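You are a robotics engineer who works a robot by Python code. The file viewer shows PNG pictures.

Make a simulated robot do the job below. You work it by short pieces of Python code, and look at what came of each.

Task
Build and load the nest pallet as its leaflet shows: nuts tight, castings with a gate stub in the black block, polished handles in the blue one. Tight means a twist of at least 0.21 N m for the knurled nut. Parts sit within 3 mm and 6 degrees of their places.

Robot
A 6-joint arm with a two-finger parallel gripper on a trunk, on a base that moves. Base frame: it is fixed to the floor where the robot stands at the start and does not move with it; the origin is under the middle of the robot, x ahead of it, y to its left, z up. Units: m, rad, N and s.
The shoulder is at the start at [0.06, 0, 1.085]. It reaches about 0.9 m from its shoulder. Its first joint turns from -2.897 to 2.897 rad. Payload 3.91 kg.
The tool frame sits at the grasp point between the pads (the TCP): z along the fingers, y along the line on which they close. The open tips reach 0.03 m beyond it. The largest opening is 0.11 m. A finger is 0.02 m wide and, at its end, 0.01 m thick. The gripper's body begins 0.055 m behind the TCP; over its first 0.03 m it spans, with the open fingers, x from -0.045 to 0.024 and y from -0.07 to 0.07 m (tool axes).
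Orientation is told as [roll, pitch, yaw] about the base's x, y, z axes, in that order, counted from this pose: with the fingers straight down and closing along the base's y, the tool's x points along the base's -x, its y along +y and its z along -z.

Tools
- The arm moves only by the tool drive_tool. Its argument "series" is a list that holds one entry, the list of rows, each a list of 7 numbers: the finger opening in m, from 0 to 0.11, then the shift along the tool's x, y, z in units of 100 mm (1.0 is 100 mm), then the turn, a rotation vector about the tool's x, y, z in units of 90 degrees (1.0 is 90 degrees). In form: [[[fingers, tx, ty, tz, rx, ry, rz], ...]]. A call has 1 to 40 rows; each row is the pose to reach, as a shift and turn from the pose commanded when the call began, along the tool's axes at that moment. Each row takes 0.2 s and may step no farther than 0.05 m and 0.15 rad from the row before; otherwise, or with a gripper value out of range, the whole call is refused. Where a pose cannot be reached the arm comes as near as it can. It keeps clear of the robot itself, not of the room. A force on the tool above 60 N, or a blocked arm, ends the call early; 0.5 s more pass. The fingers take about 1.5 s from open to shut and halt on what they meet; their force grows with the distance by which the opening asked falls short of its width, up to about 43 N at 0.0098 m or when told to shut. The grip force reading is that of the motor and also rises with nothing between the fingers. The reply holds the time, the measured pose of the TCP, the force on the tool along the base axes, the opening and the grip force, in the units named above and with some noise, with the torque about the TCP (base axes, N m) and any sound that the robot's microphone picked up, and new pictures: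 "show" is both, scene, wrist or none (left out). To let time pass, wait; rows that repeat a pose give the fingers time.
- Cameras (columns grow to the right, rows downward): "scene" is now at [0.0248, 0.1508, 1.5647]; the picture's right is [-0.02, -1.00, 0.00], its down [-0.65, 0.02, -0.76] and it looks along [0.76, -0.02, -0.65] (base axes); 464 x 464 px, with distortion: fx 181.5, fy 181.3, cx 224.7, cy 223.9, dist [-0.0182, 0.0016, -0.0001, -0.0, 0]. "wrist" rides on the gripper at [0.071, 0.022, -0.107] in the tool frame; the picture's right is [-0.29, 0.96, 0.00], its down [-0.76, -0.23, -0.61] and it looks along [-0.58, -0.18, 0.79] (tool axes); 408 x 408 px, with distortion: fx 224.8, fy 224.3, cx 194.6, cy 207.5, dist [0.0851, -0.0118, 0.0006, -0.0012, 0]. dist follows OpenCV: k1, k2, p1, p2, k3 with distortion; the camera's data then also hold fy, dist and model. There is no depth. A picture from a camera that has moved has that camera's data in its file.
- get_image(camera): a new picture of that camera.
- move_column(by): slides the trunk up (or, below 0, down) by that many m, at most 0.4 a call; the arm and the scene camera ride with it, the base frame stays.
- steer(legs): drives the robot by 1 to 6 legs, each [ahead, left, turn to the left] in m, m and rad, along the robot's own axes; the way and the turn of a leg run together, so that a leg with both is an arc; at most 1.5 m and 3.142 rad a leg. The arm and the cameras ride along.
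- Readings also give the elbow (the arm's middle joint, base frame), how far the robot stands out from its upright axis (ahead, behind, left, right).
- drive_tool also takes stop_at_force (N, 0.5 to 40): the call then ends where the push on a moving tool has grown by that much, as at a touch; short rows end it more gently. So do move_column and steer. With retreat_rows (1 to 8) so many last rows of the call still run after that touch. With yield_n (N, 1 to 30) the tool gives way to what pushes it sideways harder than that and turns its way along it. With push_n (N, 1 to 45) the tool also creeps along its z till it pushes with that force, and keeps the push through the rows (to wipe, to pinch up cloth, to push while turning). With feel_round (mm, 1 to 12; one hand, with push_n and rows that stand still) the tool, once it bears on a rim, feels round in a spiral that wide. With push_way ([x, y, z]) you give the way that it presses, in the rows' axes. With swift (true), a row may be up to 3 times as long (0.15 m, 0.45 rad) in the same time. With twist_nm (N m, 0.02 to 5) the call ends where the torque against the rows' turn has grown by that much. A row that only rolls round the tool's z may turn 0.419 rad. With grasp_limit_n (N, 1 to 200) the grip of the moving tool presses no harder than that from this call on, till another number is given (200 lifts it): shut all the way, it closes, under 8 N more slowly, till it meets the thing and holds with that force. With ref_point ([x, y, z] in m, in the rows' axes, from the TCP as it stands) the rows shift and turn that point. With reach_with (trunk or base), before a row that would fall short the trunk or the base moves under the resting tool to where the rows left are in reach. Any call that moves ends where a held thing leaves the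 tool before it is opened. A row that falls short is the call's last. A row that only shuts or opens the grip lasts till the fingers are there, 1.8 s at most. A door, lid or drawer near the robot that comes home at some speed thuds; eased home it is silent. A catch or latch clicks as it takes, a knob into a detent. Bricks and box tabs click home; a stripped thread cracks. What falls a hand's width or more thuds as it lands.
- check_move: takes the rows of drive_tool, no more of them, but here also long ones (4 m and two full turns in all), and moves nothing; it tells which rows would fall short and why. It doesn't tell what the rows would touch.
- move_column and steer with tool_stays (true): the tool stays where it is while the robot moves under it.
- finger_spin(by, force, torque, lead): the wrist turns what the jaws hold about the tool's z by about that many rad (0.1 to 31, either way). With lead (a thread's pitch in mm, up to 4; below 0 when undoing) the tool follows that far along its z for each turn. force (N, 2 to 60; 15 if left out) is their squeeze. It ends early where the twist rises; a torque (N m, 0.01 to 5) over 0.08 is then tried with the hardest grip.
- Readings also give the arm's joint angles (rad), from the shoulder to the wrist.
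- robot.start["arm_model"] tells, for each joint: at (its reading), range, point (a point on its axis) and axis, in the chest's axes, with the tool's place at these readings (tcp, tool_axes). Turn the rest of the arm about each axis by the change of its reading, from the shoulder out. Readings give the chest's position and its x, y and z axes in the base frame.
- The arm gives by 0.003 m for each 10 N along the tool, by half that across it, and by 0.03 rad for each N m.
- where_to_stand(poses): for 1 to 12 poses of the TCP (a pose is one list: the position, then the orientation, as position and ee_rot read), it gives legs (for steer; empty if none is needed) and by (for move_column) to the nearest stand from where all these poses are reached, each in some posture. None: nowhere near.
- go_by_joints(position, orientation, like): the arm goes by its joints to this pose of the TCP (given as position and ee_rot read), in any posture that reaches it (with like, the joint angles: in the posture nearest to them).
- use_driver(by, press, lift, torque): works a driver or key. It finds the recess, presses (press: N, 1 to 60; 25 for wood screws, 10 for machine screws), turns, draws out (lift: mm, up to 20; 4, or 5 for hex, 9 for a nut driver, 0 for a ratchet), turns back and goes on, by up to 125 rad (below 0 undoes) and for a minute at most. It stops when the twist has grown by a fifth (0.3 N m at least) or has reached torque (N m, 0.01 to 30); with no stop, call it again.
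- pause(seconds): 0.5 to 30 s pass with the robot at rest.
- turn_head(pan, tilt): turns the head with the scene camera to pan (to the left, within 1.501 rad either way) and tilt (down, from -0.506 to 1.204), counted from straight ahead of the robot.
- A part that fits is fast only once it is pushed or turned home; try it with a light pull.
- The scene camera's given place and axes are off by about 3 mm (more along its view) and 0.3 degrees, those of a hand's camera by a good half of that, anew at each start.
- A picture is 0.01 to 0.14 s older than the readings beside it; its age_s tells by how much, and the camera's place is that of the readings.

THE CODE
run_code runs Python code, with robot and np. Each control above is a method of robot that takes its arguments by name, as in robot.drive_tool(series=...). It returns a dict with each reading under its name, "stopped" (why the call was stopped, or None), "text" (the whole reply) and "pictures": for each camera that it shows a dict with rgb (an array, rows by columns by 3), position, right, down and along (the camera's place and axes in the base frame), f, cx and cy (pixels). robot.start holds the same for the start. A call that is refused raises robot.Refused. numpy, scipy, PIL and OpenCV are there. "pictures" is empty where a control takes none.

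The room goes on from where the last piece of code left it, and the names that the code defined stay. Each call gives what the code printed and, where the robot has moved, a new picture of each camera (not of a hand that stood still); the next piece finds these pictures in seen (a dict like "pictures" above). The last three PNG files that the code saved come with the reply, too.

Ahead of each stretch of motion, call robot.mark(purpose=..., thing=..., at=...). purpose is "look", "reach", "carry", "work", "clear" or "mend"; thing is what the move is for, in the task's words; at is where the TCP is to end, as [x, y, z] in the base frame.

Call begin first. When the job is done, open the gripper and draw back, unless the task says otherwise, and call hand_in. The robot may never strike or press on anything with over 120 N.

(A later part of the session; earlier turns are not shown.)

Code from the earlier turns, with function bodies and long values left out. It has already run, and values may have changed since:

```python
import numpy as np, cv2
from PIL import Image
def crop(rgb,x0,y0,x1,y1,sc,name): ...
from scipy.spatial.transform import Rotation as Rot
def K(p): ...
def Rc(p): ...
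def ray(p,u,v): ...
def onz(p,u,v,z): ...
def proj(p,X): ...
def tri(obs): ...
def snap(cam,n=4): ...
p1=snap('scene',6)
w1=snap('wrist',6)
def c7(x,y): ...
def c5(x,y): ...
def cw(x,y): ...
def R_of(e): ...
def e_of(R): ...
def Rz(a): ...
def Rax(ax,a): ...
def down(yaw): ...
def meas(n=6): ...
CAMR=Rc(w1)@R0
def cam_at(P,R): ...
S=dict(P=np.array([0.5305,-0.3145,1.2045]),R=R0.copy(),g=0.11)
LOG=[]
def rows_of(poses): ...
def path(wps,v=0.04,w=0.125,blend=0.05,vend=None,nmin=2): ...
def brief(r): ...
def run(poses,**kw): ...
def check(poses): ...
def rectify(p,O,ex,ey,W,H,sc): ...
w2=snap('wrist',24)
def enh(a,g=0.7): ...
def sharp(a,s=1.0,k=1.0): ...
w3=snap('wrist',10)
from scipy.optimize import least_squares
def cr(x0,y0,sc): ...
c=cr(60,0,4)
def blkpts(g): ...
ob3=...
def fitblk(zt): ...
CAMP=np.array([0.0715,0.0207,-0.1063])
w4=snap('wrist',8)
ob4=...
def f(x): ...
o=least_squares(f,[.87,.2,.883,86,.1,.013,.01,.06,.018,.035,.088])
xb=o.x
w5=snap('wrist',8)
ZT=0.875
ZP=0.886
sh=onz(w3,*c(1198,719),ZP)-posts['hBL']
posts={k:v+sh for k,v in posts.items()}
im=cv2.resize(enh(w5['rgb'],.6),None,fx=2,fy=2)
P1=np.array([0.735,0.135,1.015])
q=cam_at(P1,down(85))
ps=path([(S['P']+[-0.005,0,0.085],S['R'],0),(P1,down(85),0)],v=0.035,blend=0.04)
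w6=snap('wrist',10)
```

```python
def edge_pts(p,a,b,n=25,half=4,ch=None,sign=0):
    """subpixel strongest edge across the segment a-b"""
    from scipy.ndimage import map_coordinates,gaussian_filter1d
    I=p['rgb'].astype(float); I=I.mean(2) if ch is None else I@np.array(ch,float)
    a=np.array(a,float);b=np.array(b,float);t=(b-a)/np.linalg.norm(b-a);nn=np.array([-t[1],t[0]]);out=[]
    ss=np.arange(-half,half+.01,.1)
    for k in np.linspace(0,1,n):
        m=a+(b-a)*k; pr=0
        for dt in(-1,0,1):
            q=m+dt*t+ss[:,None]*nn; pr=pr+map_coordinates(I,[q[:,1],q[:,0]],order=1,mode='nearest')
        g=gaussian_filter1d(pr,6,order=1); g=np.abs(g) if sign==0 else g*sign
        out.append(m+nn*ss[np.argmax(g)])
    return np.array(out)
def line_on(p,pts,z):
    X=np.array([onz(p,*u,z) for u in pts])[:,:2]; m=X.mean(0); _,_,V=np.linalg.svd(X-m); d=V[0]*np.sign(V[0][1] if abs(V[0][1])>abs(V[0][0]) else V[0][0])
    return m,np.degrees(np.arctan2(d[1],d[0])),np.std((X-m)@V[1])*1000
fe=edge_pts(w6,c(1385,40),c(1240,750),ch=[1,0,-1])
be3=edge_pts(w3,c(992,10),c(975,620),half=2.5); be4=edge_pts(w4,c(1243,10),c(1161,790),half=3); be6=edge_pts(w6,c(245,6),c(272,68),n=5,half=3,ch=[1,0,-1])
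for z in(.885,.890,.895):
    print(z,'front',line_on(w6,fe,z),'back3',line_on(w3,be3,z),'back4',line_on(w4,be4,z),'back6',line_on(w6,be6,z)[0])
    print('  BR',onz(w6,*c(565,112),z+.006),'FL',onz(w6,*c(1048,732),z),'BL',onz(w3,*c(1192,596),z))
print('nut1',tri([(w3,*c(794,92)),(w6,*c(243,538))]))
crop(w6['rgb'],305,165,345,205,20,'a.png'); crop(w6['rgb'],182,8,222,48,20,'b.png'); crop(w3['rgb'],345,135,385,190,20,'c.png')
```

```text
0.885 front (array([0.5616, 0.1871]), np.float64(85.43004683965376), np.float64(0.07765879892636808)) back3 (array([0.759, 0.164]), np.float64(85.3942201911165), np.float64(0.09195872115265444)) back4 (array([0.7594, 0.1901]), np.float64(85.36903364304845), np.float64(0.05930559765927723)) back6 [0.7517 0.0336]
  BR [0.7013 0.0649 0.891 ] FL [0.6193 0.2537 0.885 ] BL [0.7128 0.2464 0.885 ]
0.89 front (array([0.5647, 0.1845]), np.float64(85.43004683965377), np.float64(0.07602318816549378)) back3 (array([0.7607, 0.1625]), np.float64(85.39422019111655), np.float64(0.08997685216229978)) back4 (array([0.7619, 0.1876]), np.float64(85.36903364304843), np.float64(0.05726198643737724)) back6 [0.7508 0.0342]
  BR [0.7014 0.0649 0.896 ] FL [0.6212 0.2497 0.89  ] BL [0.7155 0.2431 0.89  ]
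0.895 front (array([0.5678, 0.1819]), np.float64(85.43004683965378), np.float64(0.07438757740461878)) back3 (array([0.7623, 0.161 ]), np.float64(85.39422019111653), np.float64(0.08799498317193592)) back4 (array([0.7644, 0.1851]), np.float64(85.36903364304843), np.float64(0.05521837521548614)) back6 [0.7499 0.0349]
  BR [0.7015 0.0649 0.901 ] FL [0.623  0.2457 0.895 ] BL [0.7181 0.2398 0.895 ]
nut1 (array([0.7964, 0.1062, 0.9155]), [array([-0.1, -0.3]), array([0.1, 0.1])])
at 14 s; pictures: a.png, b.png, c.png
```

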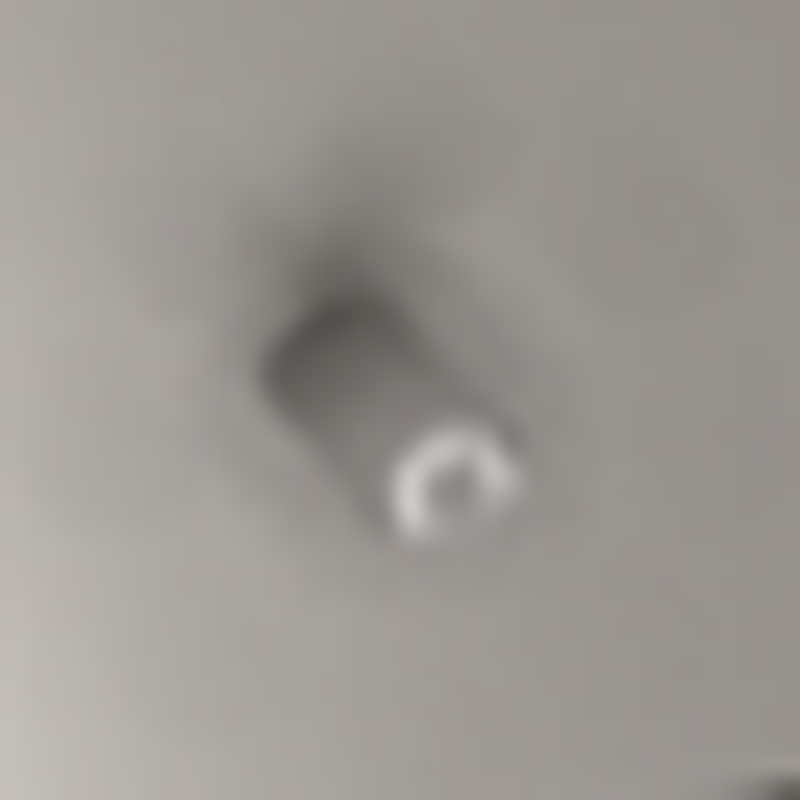

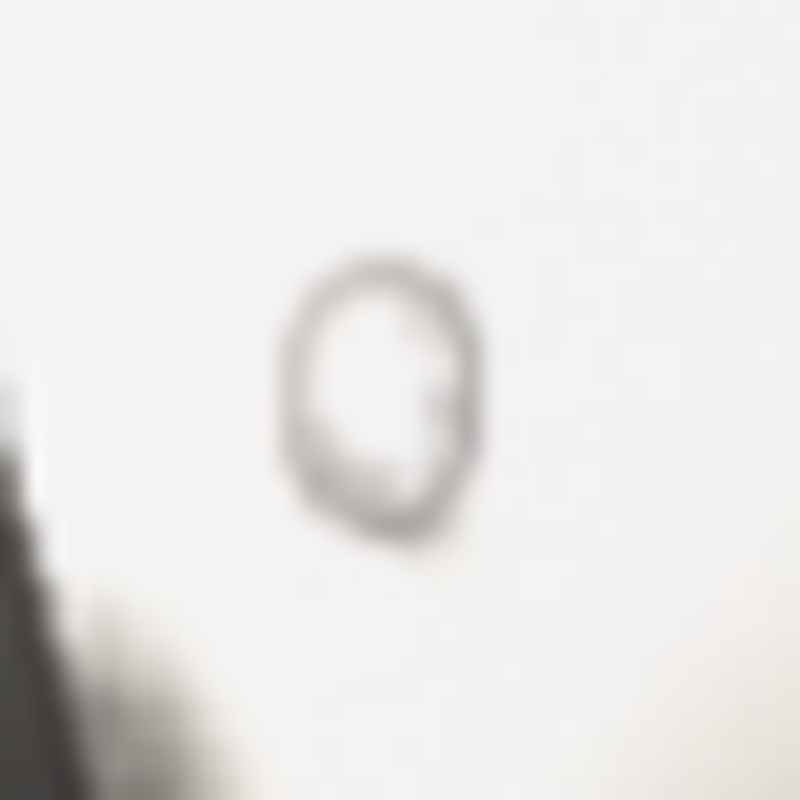

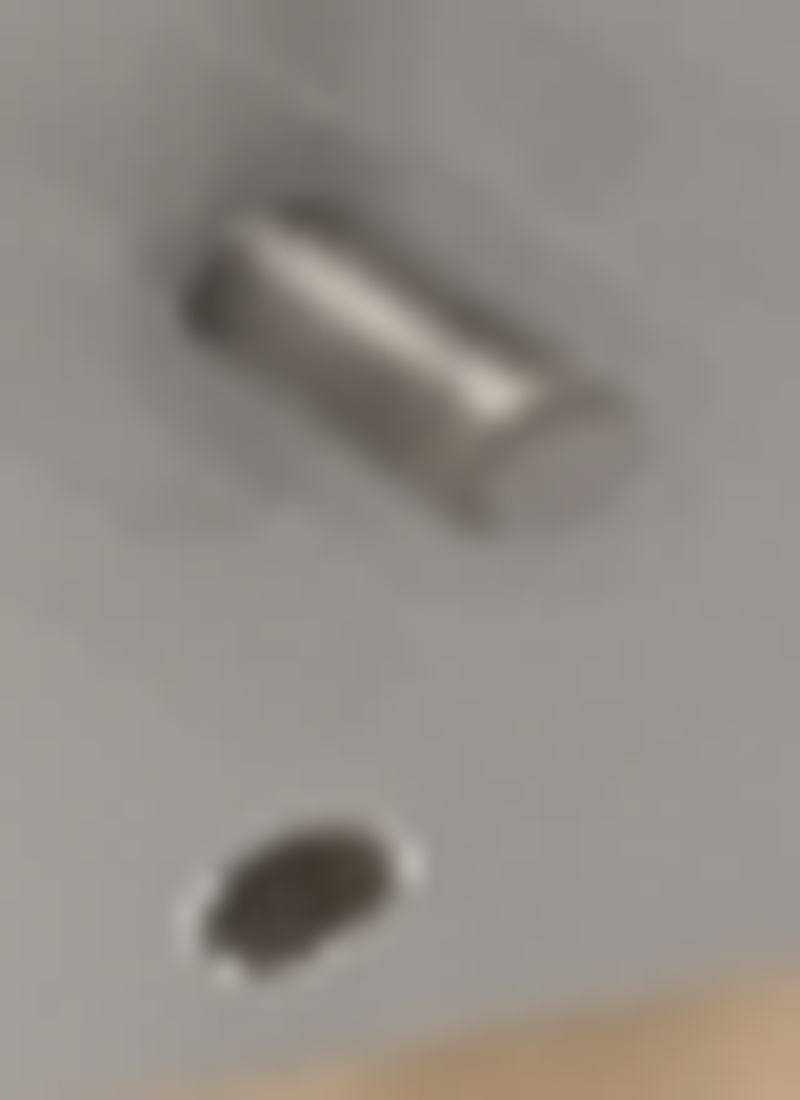

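```python
def Tcam(p):
    U,_,V=np.linalg.svd(Rc(p).T); T=np.eye(4); T[:3,:3]=U@V; T[:3,3]=p['position']; return T
def TT(P,R): T=np.eye(4); T[:3,:3]=R; T[:3,3]=P; return T
inv=np.linalg.inv
def dT(A,B): # B relative to A in base axes (mm, deg)
    return ((B[:3,3]-A[:3,3])*1000).round(2),np.degrees(Rot.from_matrix(B[:3,:3]@A[:3,:3].T).as_rotvec()).round(2)
print('w4->w5',dT(Tcam(w4),Tcam(w5)))
be5=edge_pts(w5,c(1247,10),c(1165,790),half=3); print(line_on(w4,be4,.888),line_on(w5,be5,.888))
ob5=dict(tnL=(239,97),tnR=(459,6),hn=(387,177),jL=(368,432),jR=(551,372),bnL=(349,432),bnR=(589,351),TnL=(300,511),TnR=(600,413))
G=xb[4:].copy(); B=blkpts(G)
def f(x): return np.concatenate([proj(w5,np.array([x[0],x[1],ZT])+Rz(x[2])@B[k])[0]-c(*v) for k,v in ob5.items()])
o=least_squares(f,[.86,.2,83]); print(o.x,o.fun.round(1))
Tb=TT([o.x[0],o.x[1],ZT],Rz(o.x[2])); Tcb=inv(Tcam(w5))@Tb
Ttc=TT(CAMP,CAMR.T)
for w,rr in((w3,LOG[1]),(w4,LOG[2]),(w5,LOG[3]),(w6,LOG[4]),(w2,LOG[0])):
    Tm=TT(rr['position'],R_of(rr['ee_rot'])); X=inv(Tm)@Tcam(w); print('cam in measured tool',dT(Ttc,X))
print('block in tool',(Ttc@Tcb).round(4))
```

```text
w4->w5 (array([ 0.4, -0.1, -0.3]), array([-0.07,  0.1 ,  0.01]))
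(array([0.7609, 0.1886]), np.float64(85.36903364304847), np.float64(0.058079430926122395)) (array([0.7609, 0.1883]), np.float64(85.33660345497515), np.float64(0.058051330255084466))
[ 0.8631  0.2036 83.0121] [ 0.5  0.2 -0.3  0.2 -0.  -0.1  1.3  0.4  0.3  0.4 -0.5  0.  -0.4 -0.  -0.5 -0.7 -0.2 -0.4]
cam in measured tool (array([ 1.73, -0.63, -0.91]), array([ 0.1 , -0.04,  0.11]))
cam in measured tool (array([ 0.67, -0.48, -1.22]), array([ 0.03, -0.03, -0.03]))
cam in measured tool (array([ 0.76, -0.56, -1.15]), array([ 0.  , -0.06, -0.05]))
cam in measured tool (array([ 1.28,  1.08, -1.02]), array([-0.07,  0.11, -0.15]))
cam in measured tool (array([-0.78, -0.76,  0.59]), array([ 0.14, -0.01,  0.04]))
block in tool [[-0.9999  0.0001  0.0029 -0.0186]
 [-0.0001  1.     -0.002   0.0001]
 [-0.0029 -0.002  -1.      0.0483]
 [ 0.      0.      0.      1.    ]]
at 14 s; pictures: none, as the robot has not moved
```

```python
ZP=0.888; TH=85.4; uL=np.array([np.cos(np.radians(TH)),np.sin(np.radians(TH)),0]); uF=np.array([uL[1],-uL[0],0])
c20=cr(345,135,20); BLs=onz(w3,*c20(275,285),ZP)
for h in(.016,.018,.02,.022,.024): print(h,proj(w3,BLs+[0,0,h]),c20(555,465))
c20=cr(305,165,20); FLp=onz(w6,*c20(340,368),ZP); print(BLs,FLp)
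for h in(.01,.012,.014,.016): print(h,proj(w6,FLp+[0,0,h]),c20(455,488))
FRs=FLp-0.18*uL
def tool_for(Tobj,Tco):
    T=Tobj@inv(Tco)@inv(Ttc); return T[:3,3],T[:3,:3]
P,R=tool_for(TT((FLp+FRs)/2+[0,0,0.032],Rz(TH)),Tcb); print(P,e_of(R))
robot.mark(purpose="carry",thing="black block",at=(P-[0,0,0.032]).tolist())
r=run(path([(P+[0.01,0,0.03],R,0),(P,R,0)],v=0.03,blend=0.04))
w7=snap('wrist',10); crop(enh(w7['rgb'],0.8),60,0,408,260,4,'a.png')
Tn=Tcam(w7)@Tcb; print(Tn[:3,3],Rot.from_matrix(Tn[:3,:3]).as_euler('xyz',degrees=True))
print('FR stud base/top px',proj(w7,[FRs,FRs+[0,0,.02]]))
crop(w7['rgb'],135,20,185,80,16,'b.png')
```

```text
0.016 [[367.8425 155.277 ]] (372.275, 157.775)
0.018 [[369.1232 156.1409]] (372.275, 157.775)
0.02 [[370.4238 157.0175]] (372.275, 157.775)
0.022 [[371.7448 157.9071]] (372.275, 157.775)
0.024 [[373.0867 158.8101]] (372.275, 157.775)
[0.7138 0.2448 0.888 ] [0.6206 0.2517 0.888 ]
0.01 [[325.5352 187.4031]] (327.275, 188.925)
0.012 [[326.3699 188.3305]] (327.275, 188.925)
0.014 [[327.2157 189.2696]] (327.275, 188.925)
0.016 [[328.0728 190.2207]] (327.275, 188.925)
[0.6119 0.1435 0.9683] [-0.002   0.0029  1.4905]
t 15.9 stop None P [0.6126, 0.1438, 0.968] e [-0.002, 0.004, 1.493] F [-0.5, 0.6, -1.8] T [-0.03, 0.03, 0.04] w 0.0394 gf 42.6 q [-0.543, 0.471, 0.0, 1.845, -0.007, 0.826, -0.946]
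  > joints allow a turn about the tool's z of: [3.84, -1.92]
  err mm [ 0.7  0.3 -0.3] deg [-0.06  0.01  0.14]
[0.6128 0.1616 0.9198] [-0.0201  0.1574 85.6151]
FR stud base/top px [[164.3122  41.9174]
 [160.6797  43.2503]]
at 16 s; pictures: scene, wrist, a.png, b.png
```

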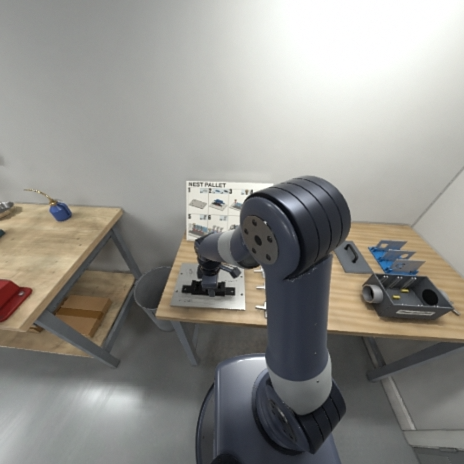

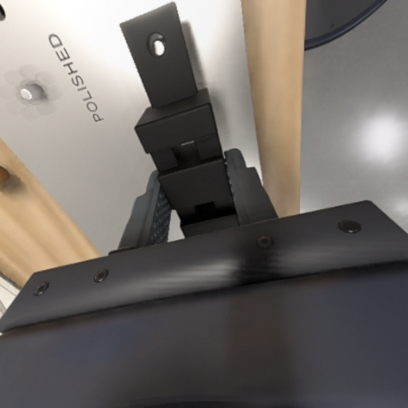

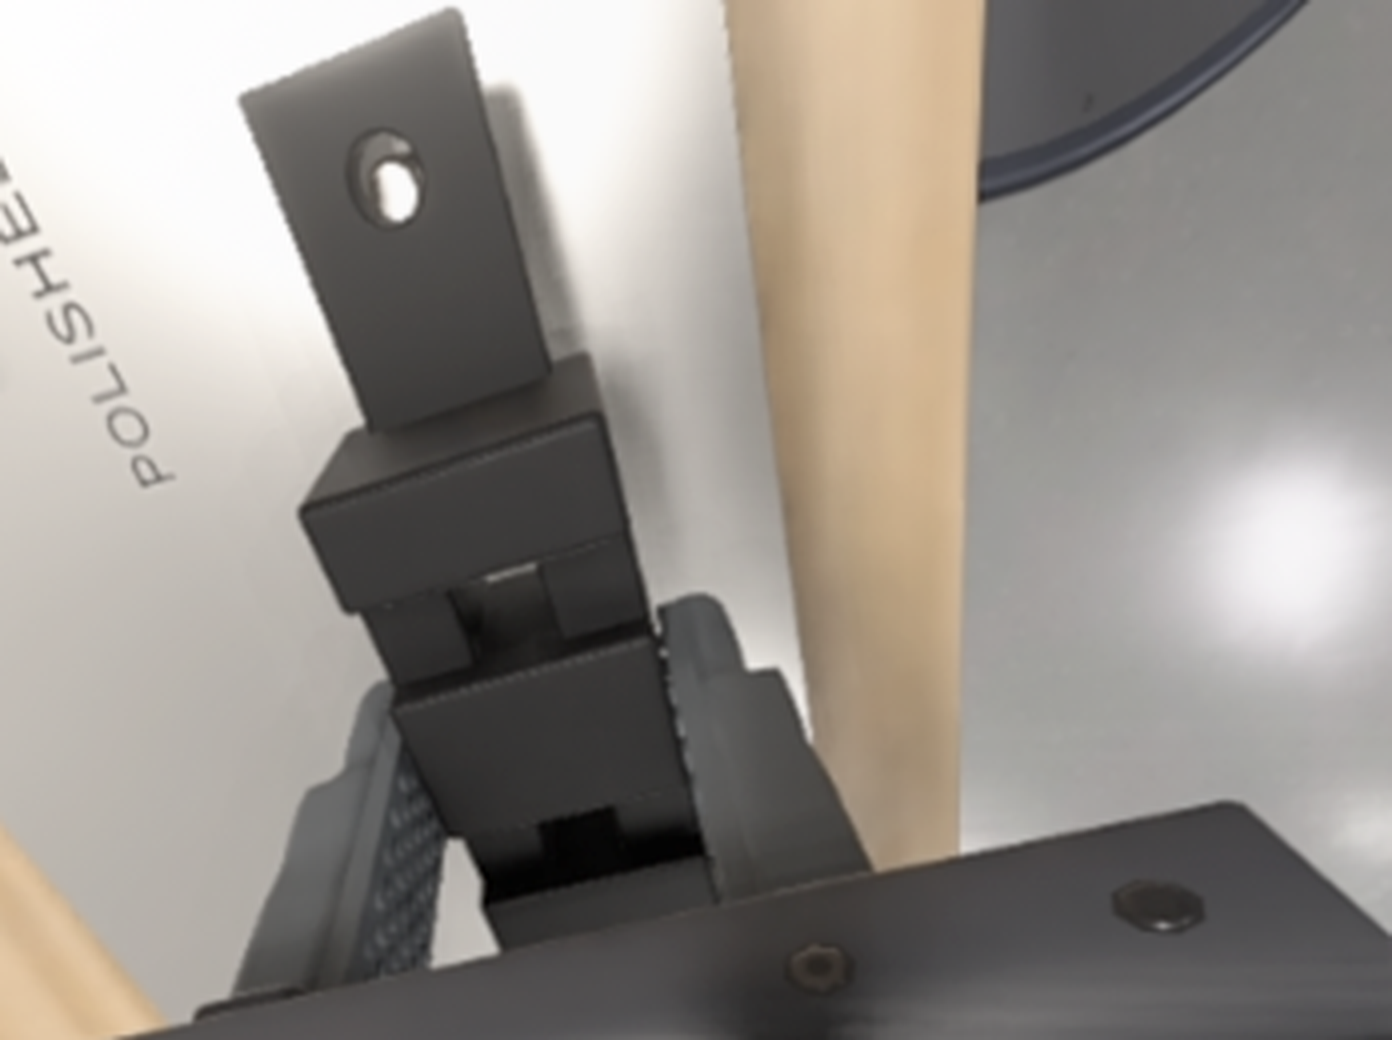

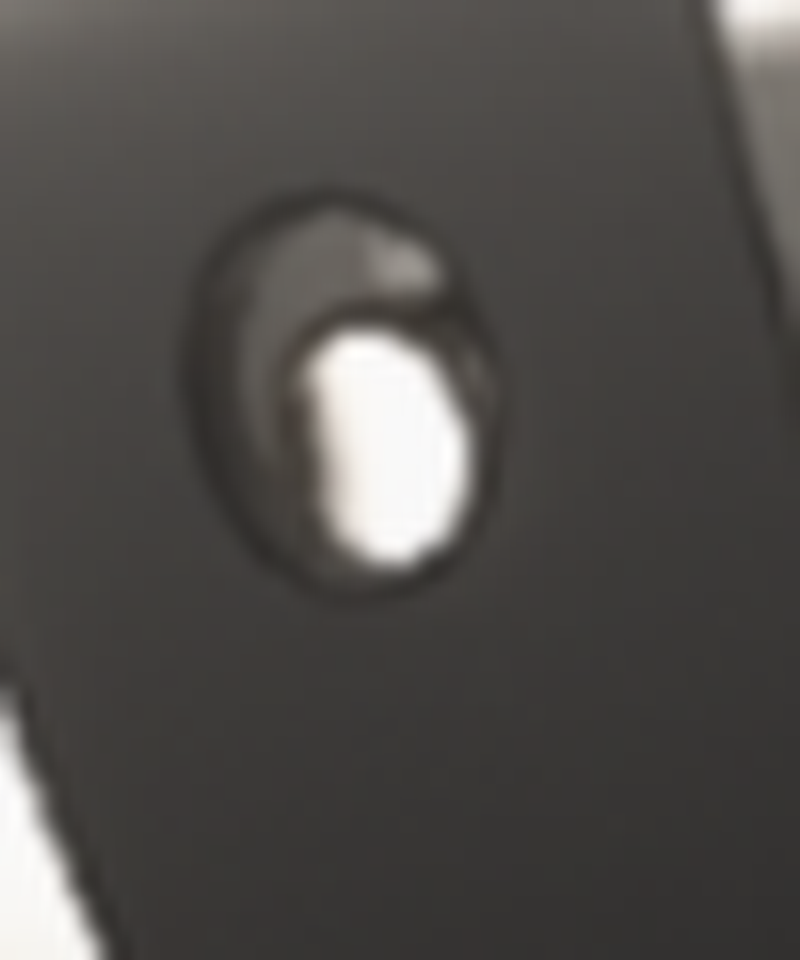

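```python
c16=cr(135,20,16)
st=onz(w7,*c16(385,445),ZP+.0225); hole=(Tn@[-G[6],0,G[2],1])[:3]; hf=(Tn@[G[6],0,G[2],1])[:3]
print('stud',st,'hole',hole,'hole seen',onz(w7,*c16(343,396),hole[2]),'far hole',hf,'FL',FLp)
print('hole dia',np.linalg.norm(onz(w7,*c16(320,192),hole[2])-onz(w7,*c16(365,602),hole[2])),np.linalg.norm(onz(w7,*c16(188,400),hole[2])-onz(w7,*c16(500,390),hole[2])),'stud top dia',np.linalg.norm(onz(w7,*c16(365,322),st[2])-onz(w7,*c16(400,572),st[2])))
fe7=edge_pts(w7,c(722,10),c(810,720),ch=[1,0,-1])
for z in(.884,.886,.888,.89):
    a=line_on(w7,fe7,z);b=line_on(w6,fe,z); print(z,a[1],b[1],(a[0]-b[0])@uF[:2])
crop(w7['rgb'],10,72,60,112,20,'a.png')
print(tri([(w6,*c(733,222)),(w7,*c(152,470))]))
```

```text
stud [0.6078 0.0735 0.9105] hole [0.6059 0.0719 0.9272] hole seen [0.6062 0.072  0.9272] far hole [0.6197 0.2514 0.9267] FL [0.6206 0.2517 0.888 ]
hole dia 0.010214327844814408 0.010105149785740283 stud top dia 0.007048186823362025
0.884 85.57940109788814 85.43004683965377 0.002982934484947189
0.886 85.57940109788812 85.43004683965378 0.001990978799748024
0.888 85.57940109788811 85.43004683965377 0.000999023114548434
0.89 85.57940109788812 85.43004683965377 7.067429349053936e-06
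(array([0.6748, 0.0949, 0.8893]), [array([0.1, 0.7]), array([-0.4, -0.7])])
at 16 s; pictures: a.png
```

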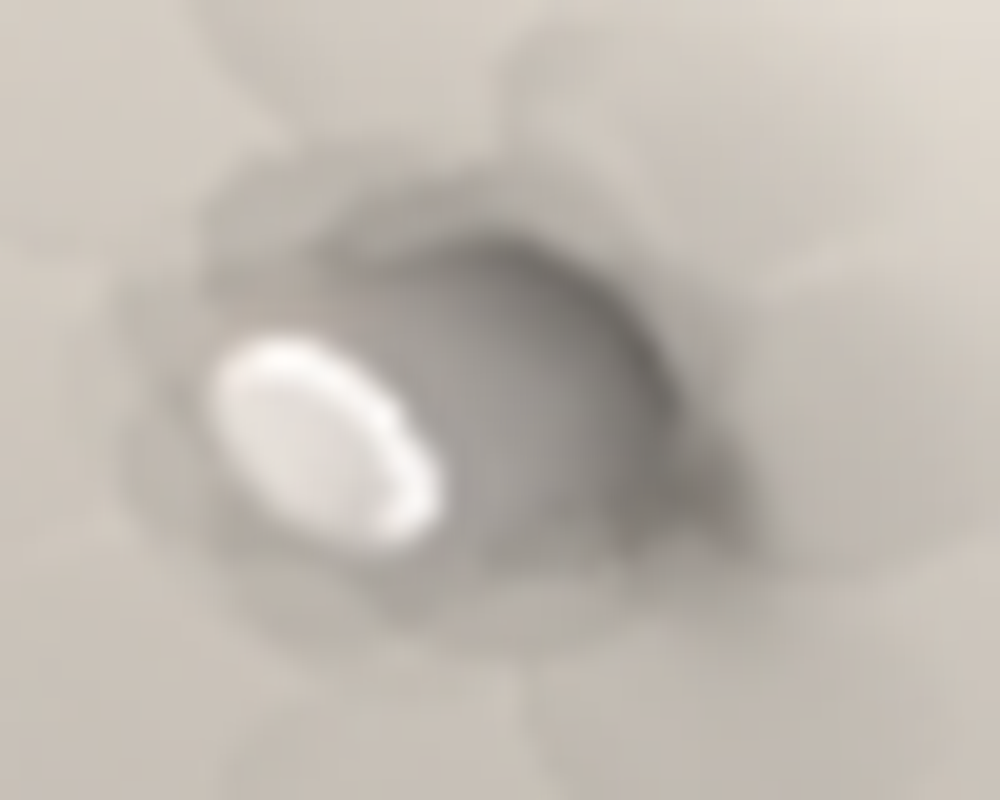

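```python
ZP=0.889
P=S['P']+[0.0016,0.0014,0]; R=S['R']
ps=[(P-[0,0,d],R,0) for d in(.003,.008,.013,.018,.023,.027,.030,.033,.035)]
r=run(ps,stop_at_force=8)
w8=snap('wrist',6); crop(enh(w8['rgb'],0.8),60,0,408,260,4,'a.png')
Tn=Tcam(w8)@Tcb; print(Tn[:3,3],Rot.from_matrix(Tn[:3,:3]).as_euler('xyz',degrees=True))
```

```text
t 18.4 stop stopped in row 9: the force on the tool changed by as much as was asked; the commanded pose now lies on the row's line, as far along as the tool got P [0.6143, 0.1443, 0.9365] e [-0.002, 0.003, 1.491] F [1.6, 0.3, -1.4] T [0.02, 0.01, 0.01] w 0.0394 gf 43.0 q [-0.543, 0.545, 0.0, 1.862, -0.007, 0.733, -0.942]
  > joints allow a turn about the tool's z of: [3.84, -1.92]
  > stopped in row 9: the force on the tool changed by as much as was asked; the commanded pose now lies on the row's line, as far along as the tool got
[0.6155 0.1627 0.8889] [-0.2314  0.0439 85.3936]
at 18 s; pictures: scene, wrist, a.png
```

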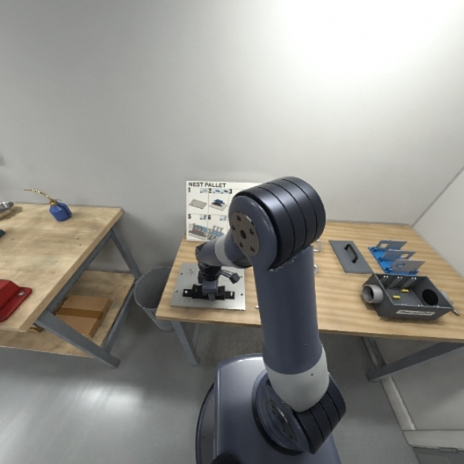

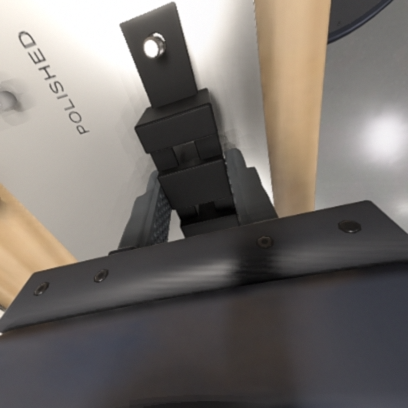

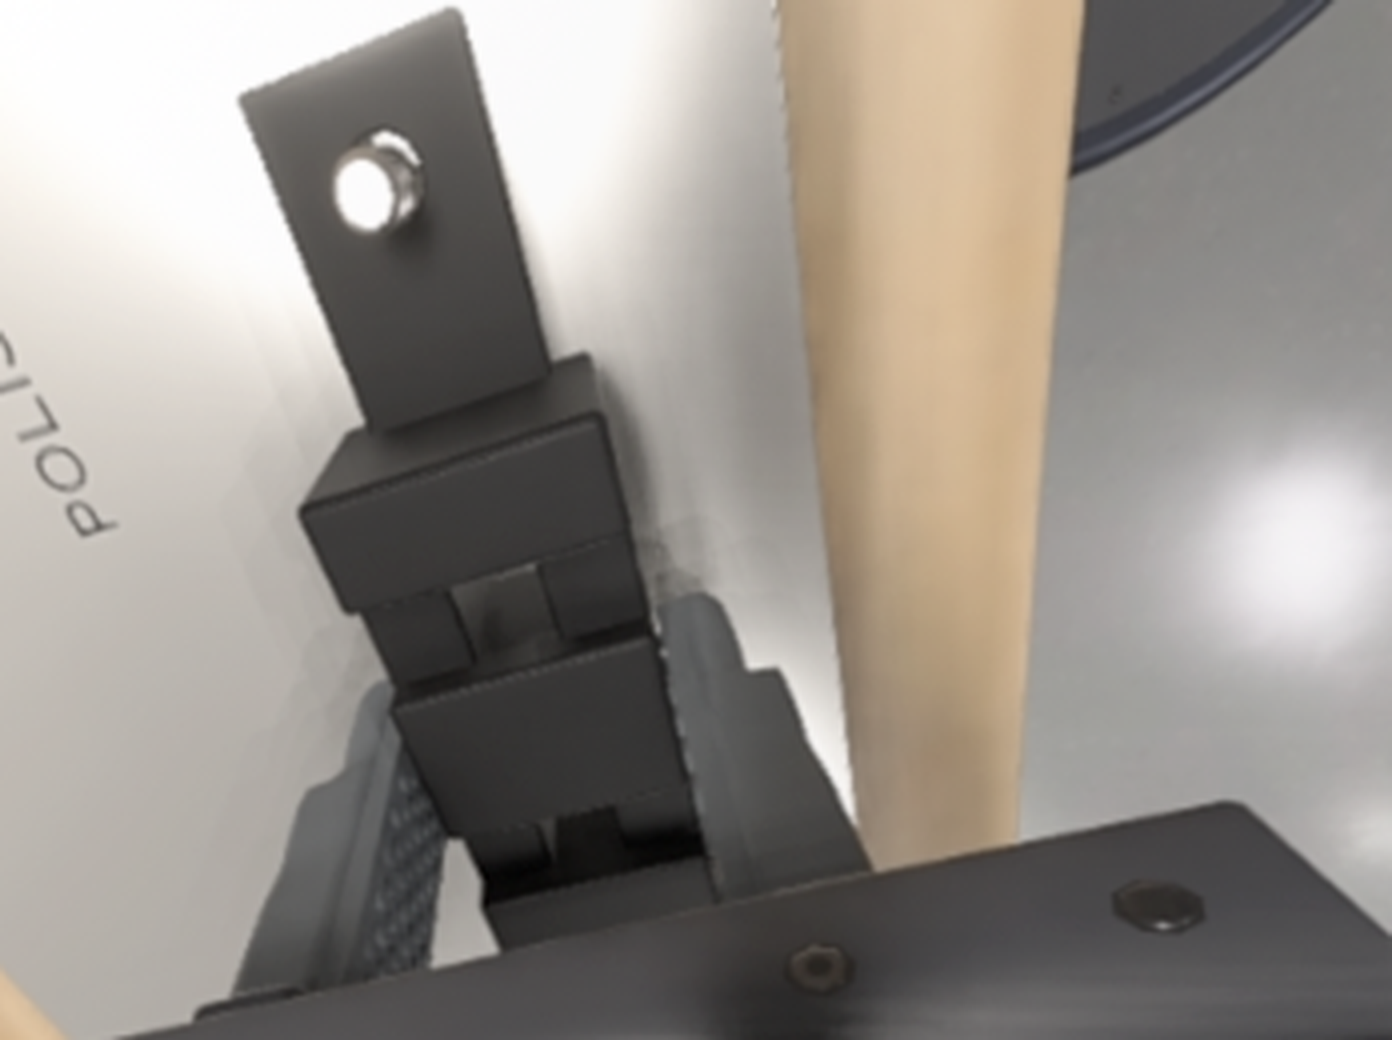

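```python
BLK_BLACK=Tn.copy()
FRs=onz(w8,*c(362,188),ZP+.0225); print('FR stud',FRs, tri([(w7,*c16(385,445)),(w8,*c(362,188))]))
Bk=lambda k: xb[:3]+Rz(xb[3])@blkpts(G)[k]
c20=cr(345,135,20); hBL=onz(w3,*c20(298,897),ZP); print('hBL',hBL)
known=[(hBL,(151,724)),(np.array([0.7964,0.1062,0.9155]),(434,594)),(Bk('hf'),(178,541)),(np.array([0.6210,0.2520,ZP+.0135]),(183,850)),(np.array([0.7014,0.0649,ZP+.0135]),(503,726)),(Bk('TnR'),(383,527))][:5]
def adj(p,x):
    q=dict(p); q['position']=np.array(p['position'])+x[:3]; A=Rc(p)@Rot.from_rotvec(x[3:]).as_matrix().T; q['right'],q['down'],q['along']=A; return q
crossobs=[((942,982),(480,337)),((742,966),(860,235)),((948,846),(395,608)),((742,824),(755,546))]
for a,b in crossobs: known.append((onz(w1,*cw(*b),0.888),a))
def f(x):
    q=adj(p1,x); return np.concatenate([(proj(q,X)[0]-c7(*a))/.3 for X,a in known]+[x[:3]/.004,x[3:]/.005])
o=least_squares(f,np.zeros(6)); xs=o.x; print(xs,(o.fun[:-6]*.3).round(1))
q1=adj(p1,xs)
for nme,a,z in[('near hole',(840,683),.8825),('nest0',(846,598),.908),('nest1',(846,553),.908),('nest2',(847,511),.908),('nut2',(586,597),.9155),('U1a',(1032,472),.88),('U1b',(1030,551),.88),('U2a',(966,703),.88),('U2b',(1030,635),.88),('c5',(718,707),.888)]:
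    print(nme,onz(q1,*c7(*a),z))
print('w1: nest0',onz(w1,*cw(490,978),.908),'nest1',onz(w1,*cw(468,1053),.908),'nut2',onz(w1,*cw(977,885),.9155))
```

```text
FR stud [0.6092 0.073  0.9115] (array([0.6008, 0.0738, 0.9614]), [array([0. , 0.2]), array([-0. , -0.3])])
hBL [0.7111 0.2839 0.889 ]
[-0.0068  0.0004 -0.0011 -0.0035  0.004   0.0065] [ 0.   0.7  0.6 -0.5 -0.1 -0.3 -0.6  0.5  0.6 -0.1 -0.5 -0.4 -0.2 -0.   0.2  0.2  0.1 -0. ]
near hole [ 0.7431 -0.1525  0.8825]
nest0 [ 0.7921 -0.1634  0.908 ]
nest1 [ 0.8313 -0.1732  0.908 ]
nest2 [ 0.8706 -0.1838  0.908 ]
nut2 [0.7896 0.0097 0.9155]
U1a [ 0.9351 -0.3486  0.88  ]
U1b [ 0.8555 -0.3181  0.88  ]
U2a [ 0.728  -0.2305  0.88  ]
U2b [ 0.781  -0.2912  0.88  ]
c5 [ 0.7224 -0.069   0.888 ]
w1: nest0 [ 0.7864 -0.163   0.908 ] nest1 [ 0.8259 -0.1733  0.908 ] nut2 [0.7886 0.0071 0.9155]
at 18 s; pictures: none, as the robot has not moved
```

```python
fe8=edge_pts(w8,c(778,10),c(853,800),ch=[1,0,-1])
a=line_on(w8,fe8,ZP);b=line_on(w7,fe7,ZP);b6=line_on(w6,fe,ZP); print(a[1],(a[0]-b[0])@uF[:2],(a[0]-b6[0])@uF[:2])
print(onz(w8,*c(88,520),ZP),onz(w7,*c(152,470),ZP),onz(w6,*c(733,222),ZP))
robot.mark(purpose="clear",thing="black block",at=(S['P']+[0,0,0.07]).tolist())
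r=run([(S['P'],S['R'],0.06)])
hb=-14.5; Cbl=np.array([0.8275,-0.1735,ZT]); ub=Rz(hb)@[1,0,0]
Ppre=Cbl-0.04*ub+[0,0,0.135]
robot.mark(purpose="reach",thing="blue block",at=(Cbl-0.015*ub+[0,0,0.045]).tolist())
ps=path([(S['P']+[0,0,0.085],S['R'],0.065),(Ppre+[-0.05,0.08,0.025],down(hb+20),0.075),(Ppre,down(hb),0.075)],blend=0.05)
print(len(ps)); r=run(ps)
w9=snap('wrist',10); crop(enh(w9['rgb'],0.9),60,0,408,260,4,'a.png')
p3=snap('scene',4); crop(p3['rgb'],160,230,300,330,8,'b.png')
```

```text
85.4978264757483 0.0011086843979412067 0.001611729669889841
[0.6775 0.0958 0.889 ] [0.675  0.0954 0.889 ] [0.6748 0.0944 0.889 ]
t 19.1 stop None P [0.6136, 0.1451, 0.9375] e [-0.002, 0.005, 1.491] F [-0.9, 0.8, -0.3] T [-0.02, 0.02, 0.0] w 0.0594 gf 0.0 q [-0.545, 0.546, 0.0, 1.861, -0.009, 0.733, -0.939]
  > mean force: [0.61, 0.0, -0.04]
  > joints allow a turn about the tool's z of: [3.84, -1.92]
  err mm [-0.7  0.8  1. ] deg [-0.11  0.01  0.  ]
18
t 23.8 stop None P [0.7879, -0.1626, 1.0094] e [0.003, -0.003, -0.25] F [-1.3, -0.4, 0.9] T [0.02, -0.02, -0.01] w 0.0743 gf 0.0 q [0.239, 0.689, 0.0, 1.316, 0.003, 1.133, 0.01]
  > joints allow a turn about the tool's z of: [2.967, -2.967]
  err mm [-0.9  0.9 -0.6] deg [ 0.12 -0.21  0.18]
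at 24 s; pictures: scene, wrist, a.png, b.png
```

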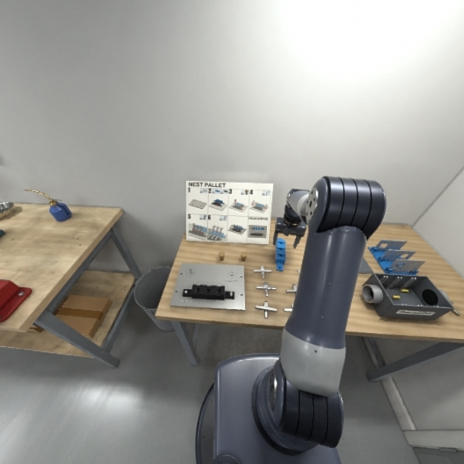

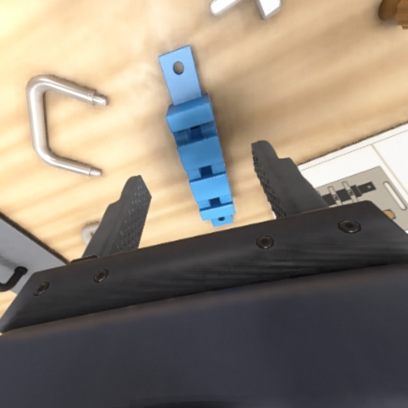

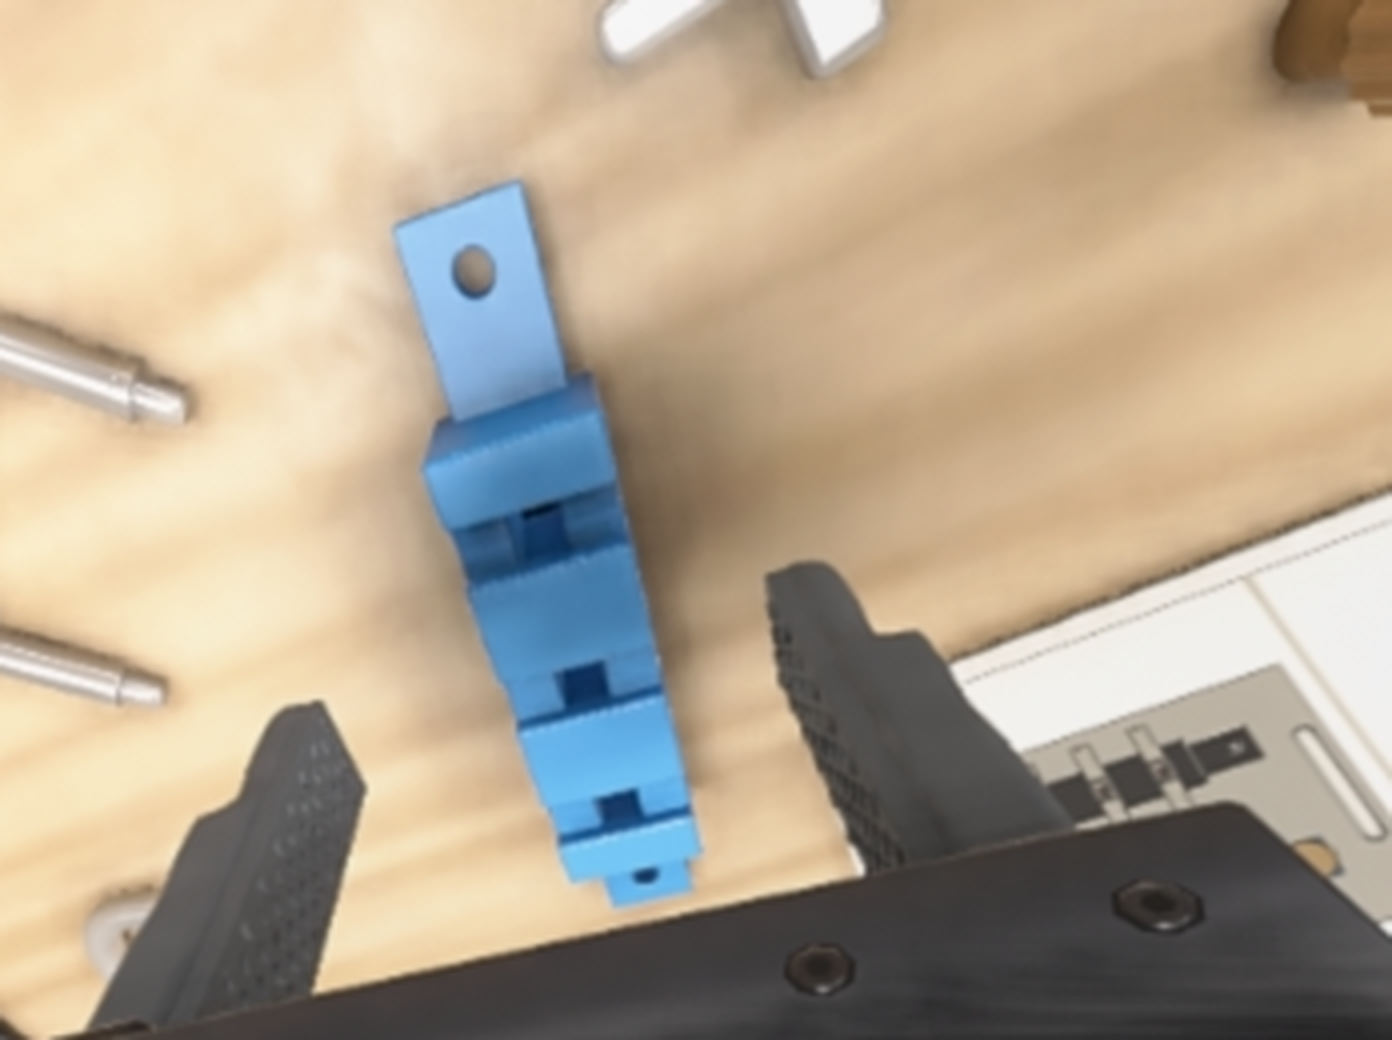

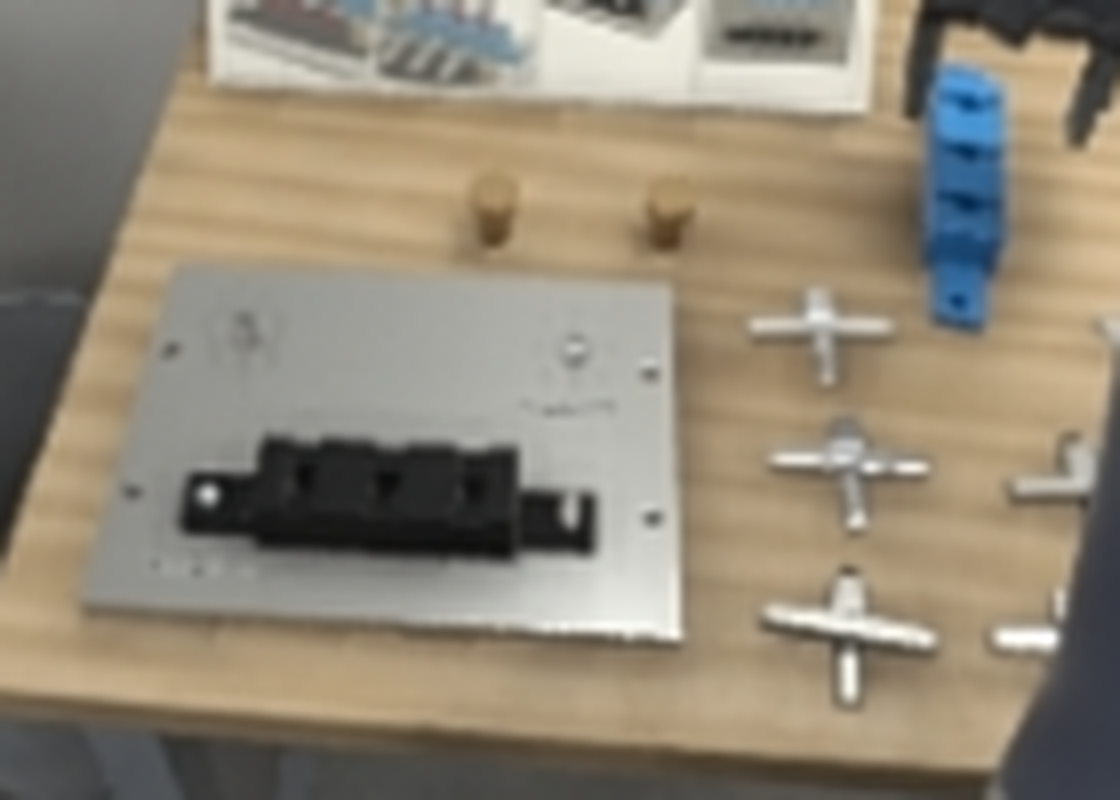

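```python
ob9=dict(tnL=(393,228),tnR=(522,179),hn=(474,271),jL=(455,421),jR=(567,386),bnL=(436,424),bnR=(592,372),TnL=(422,468),TnR=(602,405),TfL=(571,883),TfR=(704,853),tfL=(612,908),tfR=(693,891),hf=(645,875))
def fitB(w,ob,x0,z=ZT):
    def f(x): return np.concatenate([proj(w,np.array([x[0],x[1],z])+Rz(x[2])@B[k])[0]-c(*v) for k,v in ob.items()])
    o=least_squares(f,x0); print(o.x,o.fun.round(1)); return o.x
x=fitB(w9,ob9,[.83,-.17,-14])
print('cam in cmd',S['R'].T@(w9['position']-S['P']))
Pg=np.array([x[0],x[1],ZT])+Rz(x[2])@[-0.018,0,0.047]; Rg=down(x[2])
robot.mark(purpose="reach",thing="blue block",at=Pg.tolist())
r=run(path([(Pg+[0,0,0.04],Rg,0.062),(Pg,Rg,0.054)],v=0.03,blend=0.03))
w10=snap('wrist',6)
r=run([(S['P'],S['R'],0.0)])
w11=snap('wrist',8); crop(enh(w11['rgb'],0.9),60,0,408,260,4,'a.png'); crop(w10['rgb'],0,60,130,250,6,'b.png')
```

```text
[  0.8261  -0.173  -14.9302] [-0.  -0.2 -0.4  0.3  0.1 -0.2  0.3  0.4  0.7 -0.   0.2 -0.5 -0.2 -0.1  0.1 -0.5 -0.6  1.2  0.1  0.1 -0.5  0.4  0.3 -0.6  0.  -0.6  0.1 -0.7]
cam in cmd [ 0.0721  0.0211 -0.1078]
t 25.3 stop None P [0.8089, -0.1673, 0.9214] e [0.004, 0.0, -0.255] F [-0.5, -0.8, -0.9] T [0.0, 0.01, 0.02] w 0.054 gf 0.0 q [0.239, 0.876, 0.0, 1.288, 0.003, 0.972, 0.016]
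  > joints allow a turn about the tool's z of: [2.967, -2.967]
  err mm [ 0.2  1.1 -0.6] deg [ 0.22 -0.06  0.32]
t 26.4 stop None P [0.8087, -0.167, 0.9215] e [0.002, -0.001, -0.261] F [0.0, 0.4, -1.2] T [0.01, -0.11, 0.01] w 0.0395 gf 42.8 q [0.237, 0.876, 0.0, 1.288, 0.003, 0.974, 0.023]
  > mean force: [-0.1, 0.09, 0.09]
  > joints allow a turn about the tool's z of: [2.967, -2.967]
  err mm [ 0.   1.4 -0.5] deg [ 0.1  -0.08 -0.02]
at 26 s; pictures: scene, wrist, a.png, b.png
```

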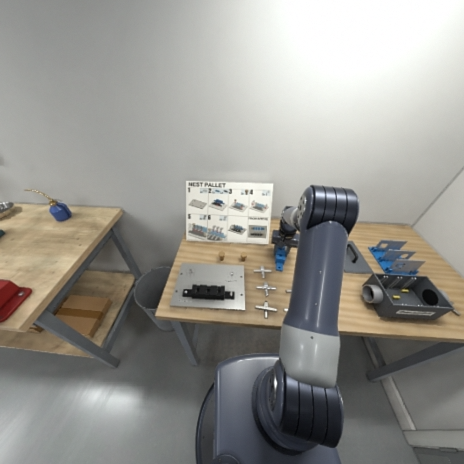

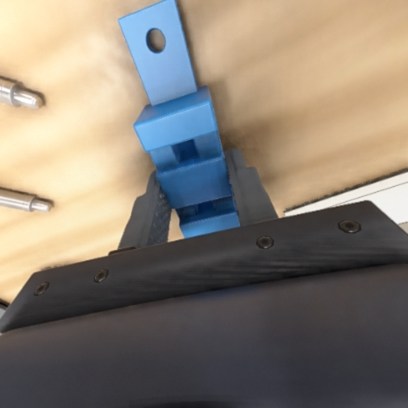

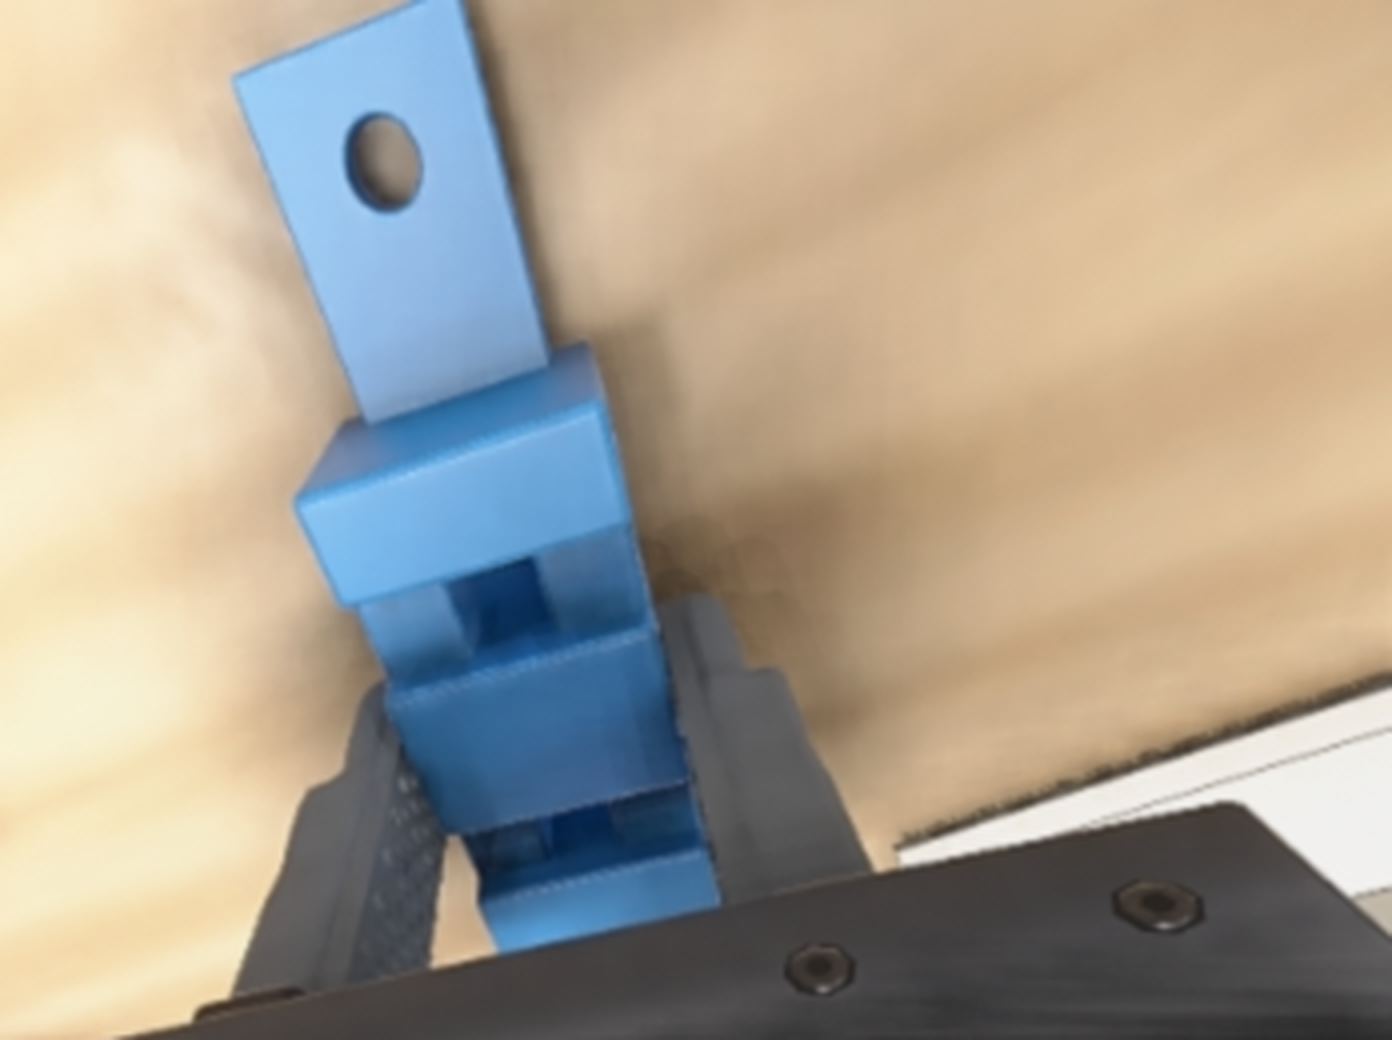

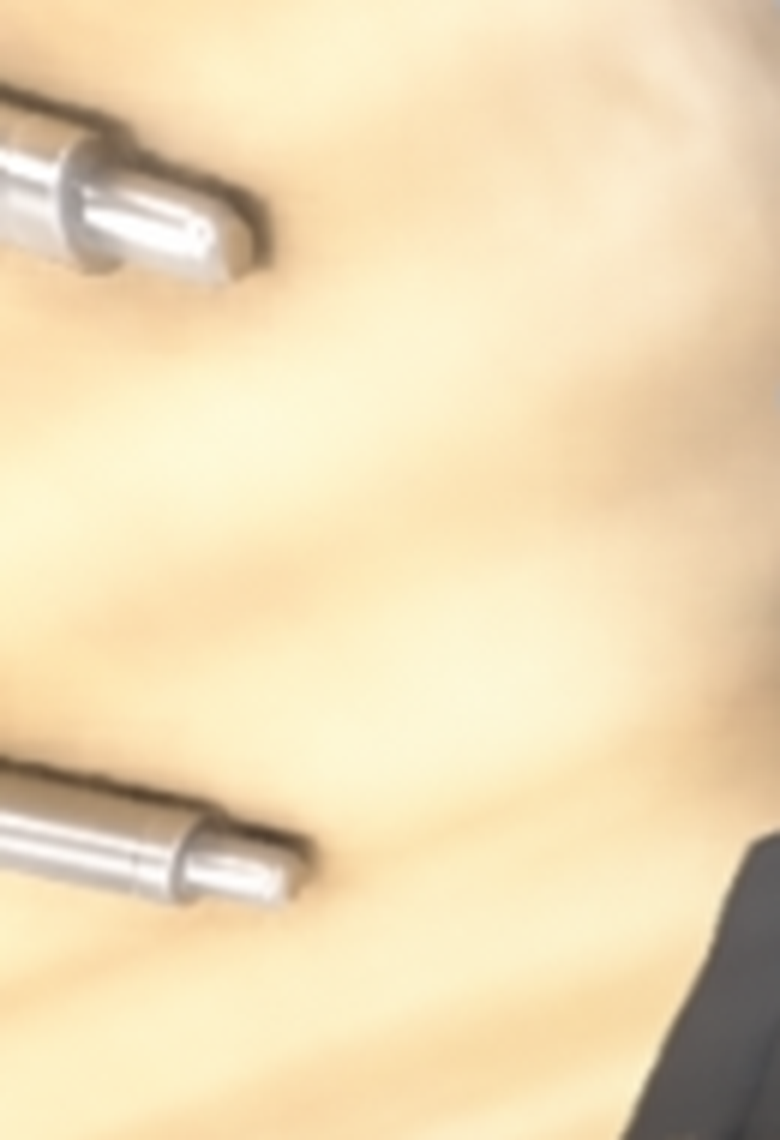

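```python
ob11=dict(tnL=(232,77),hn=(383,162),jL=(369,424),jR=(549,366),bnL=(346,422),bnR=(588,341),TnL=(294,499),TnR=(604,401))
x=fitB(w11,ob11,x); Tcb=inv(Tcam(w11))@TT([x[0],x[1],ZT],Rz(x[2])); print((Ttc@Tcb).round(4))
Cback=BLK_BLACK[:3,3]+0.093*uF+[-0.0007,0,0]; Cback[2]=ZP; print(Cback, Cback+0.09*uL, Cback-0.09*uL)
P,R=tool_for(TT(Cback+[0,0,0.032],Rz(TH-180)),Tcb); print(P,e_of(R))
robot.mark(purpose="carry",thing="blue block",at=(P-[0,0,0.032]).tolist())
ps=path([(S['P']+[0,0,0.085],S['R'],0),(P+[0.004,-0.01,0.04],R,0),(P,R,0)],v=0.037,blend=[0.04,0.03]); print(len(ps))
r=run(ps)
w12=snap('wrist',10); crop(enh(w12['rgb'],0.9),60,0,408,260,4,'a.png')
Tn=Tcam(w12)@Tcb; print(Tn[:3,3],Rot.from_matrix(Tn[:3,:3]).as_euler('xyz',degrees=True))
crop(w12['rgb'],135,15,185,75,16,'b.png')
```

```text
[  0.8255  -0.1716 -15.2572] [ 0.7  0.5  0.2 -0.2  0.2  0.   0.6 -0.6 -0.8  0.2 -0.2 -0.   0.  -0.1 -0.8 -0.1]
[[-0.9999 -0.0039 -0.0009 -0.0171]
 [-0.0041  0.9999  0.0023  0.0002]
 [ 0.0009  0.0023 -1.      0.0473]
 [ 0.      0.      0.      1.    ]]
[0.7075 0.1552 0.889 ] [0.7147 0.2449 0.889 ] [0.7003 0.0655 0.889 ]
[0.7085 0.1723 0.9683] [ 0.0023 -0.0009 -1.6471]
16
t 30.6 stop None P [0.7082, 0.1729, 0.9696] e [0.004, -0.004, -1.646] F [-0.2, 0.6, -3.4] T [0.05, 0.02, 0.03] w 0.0395 gf 42.6 q [-0.489, 0.667, 0.0, 1.506, -0.007, 0.967, 2.138]
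  > joints allow a turn about the tool's z of: [0.873, -5.061]
  err mm [-0.3  0.6  1.3] deg [-0.18 -0.08  0.06]
[0.7087 0.1544 0.9235] [  0.0598  -0.2401 -94.5601]
at 31 s; pictures: scene, wrist, a.png, b.png
```

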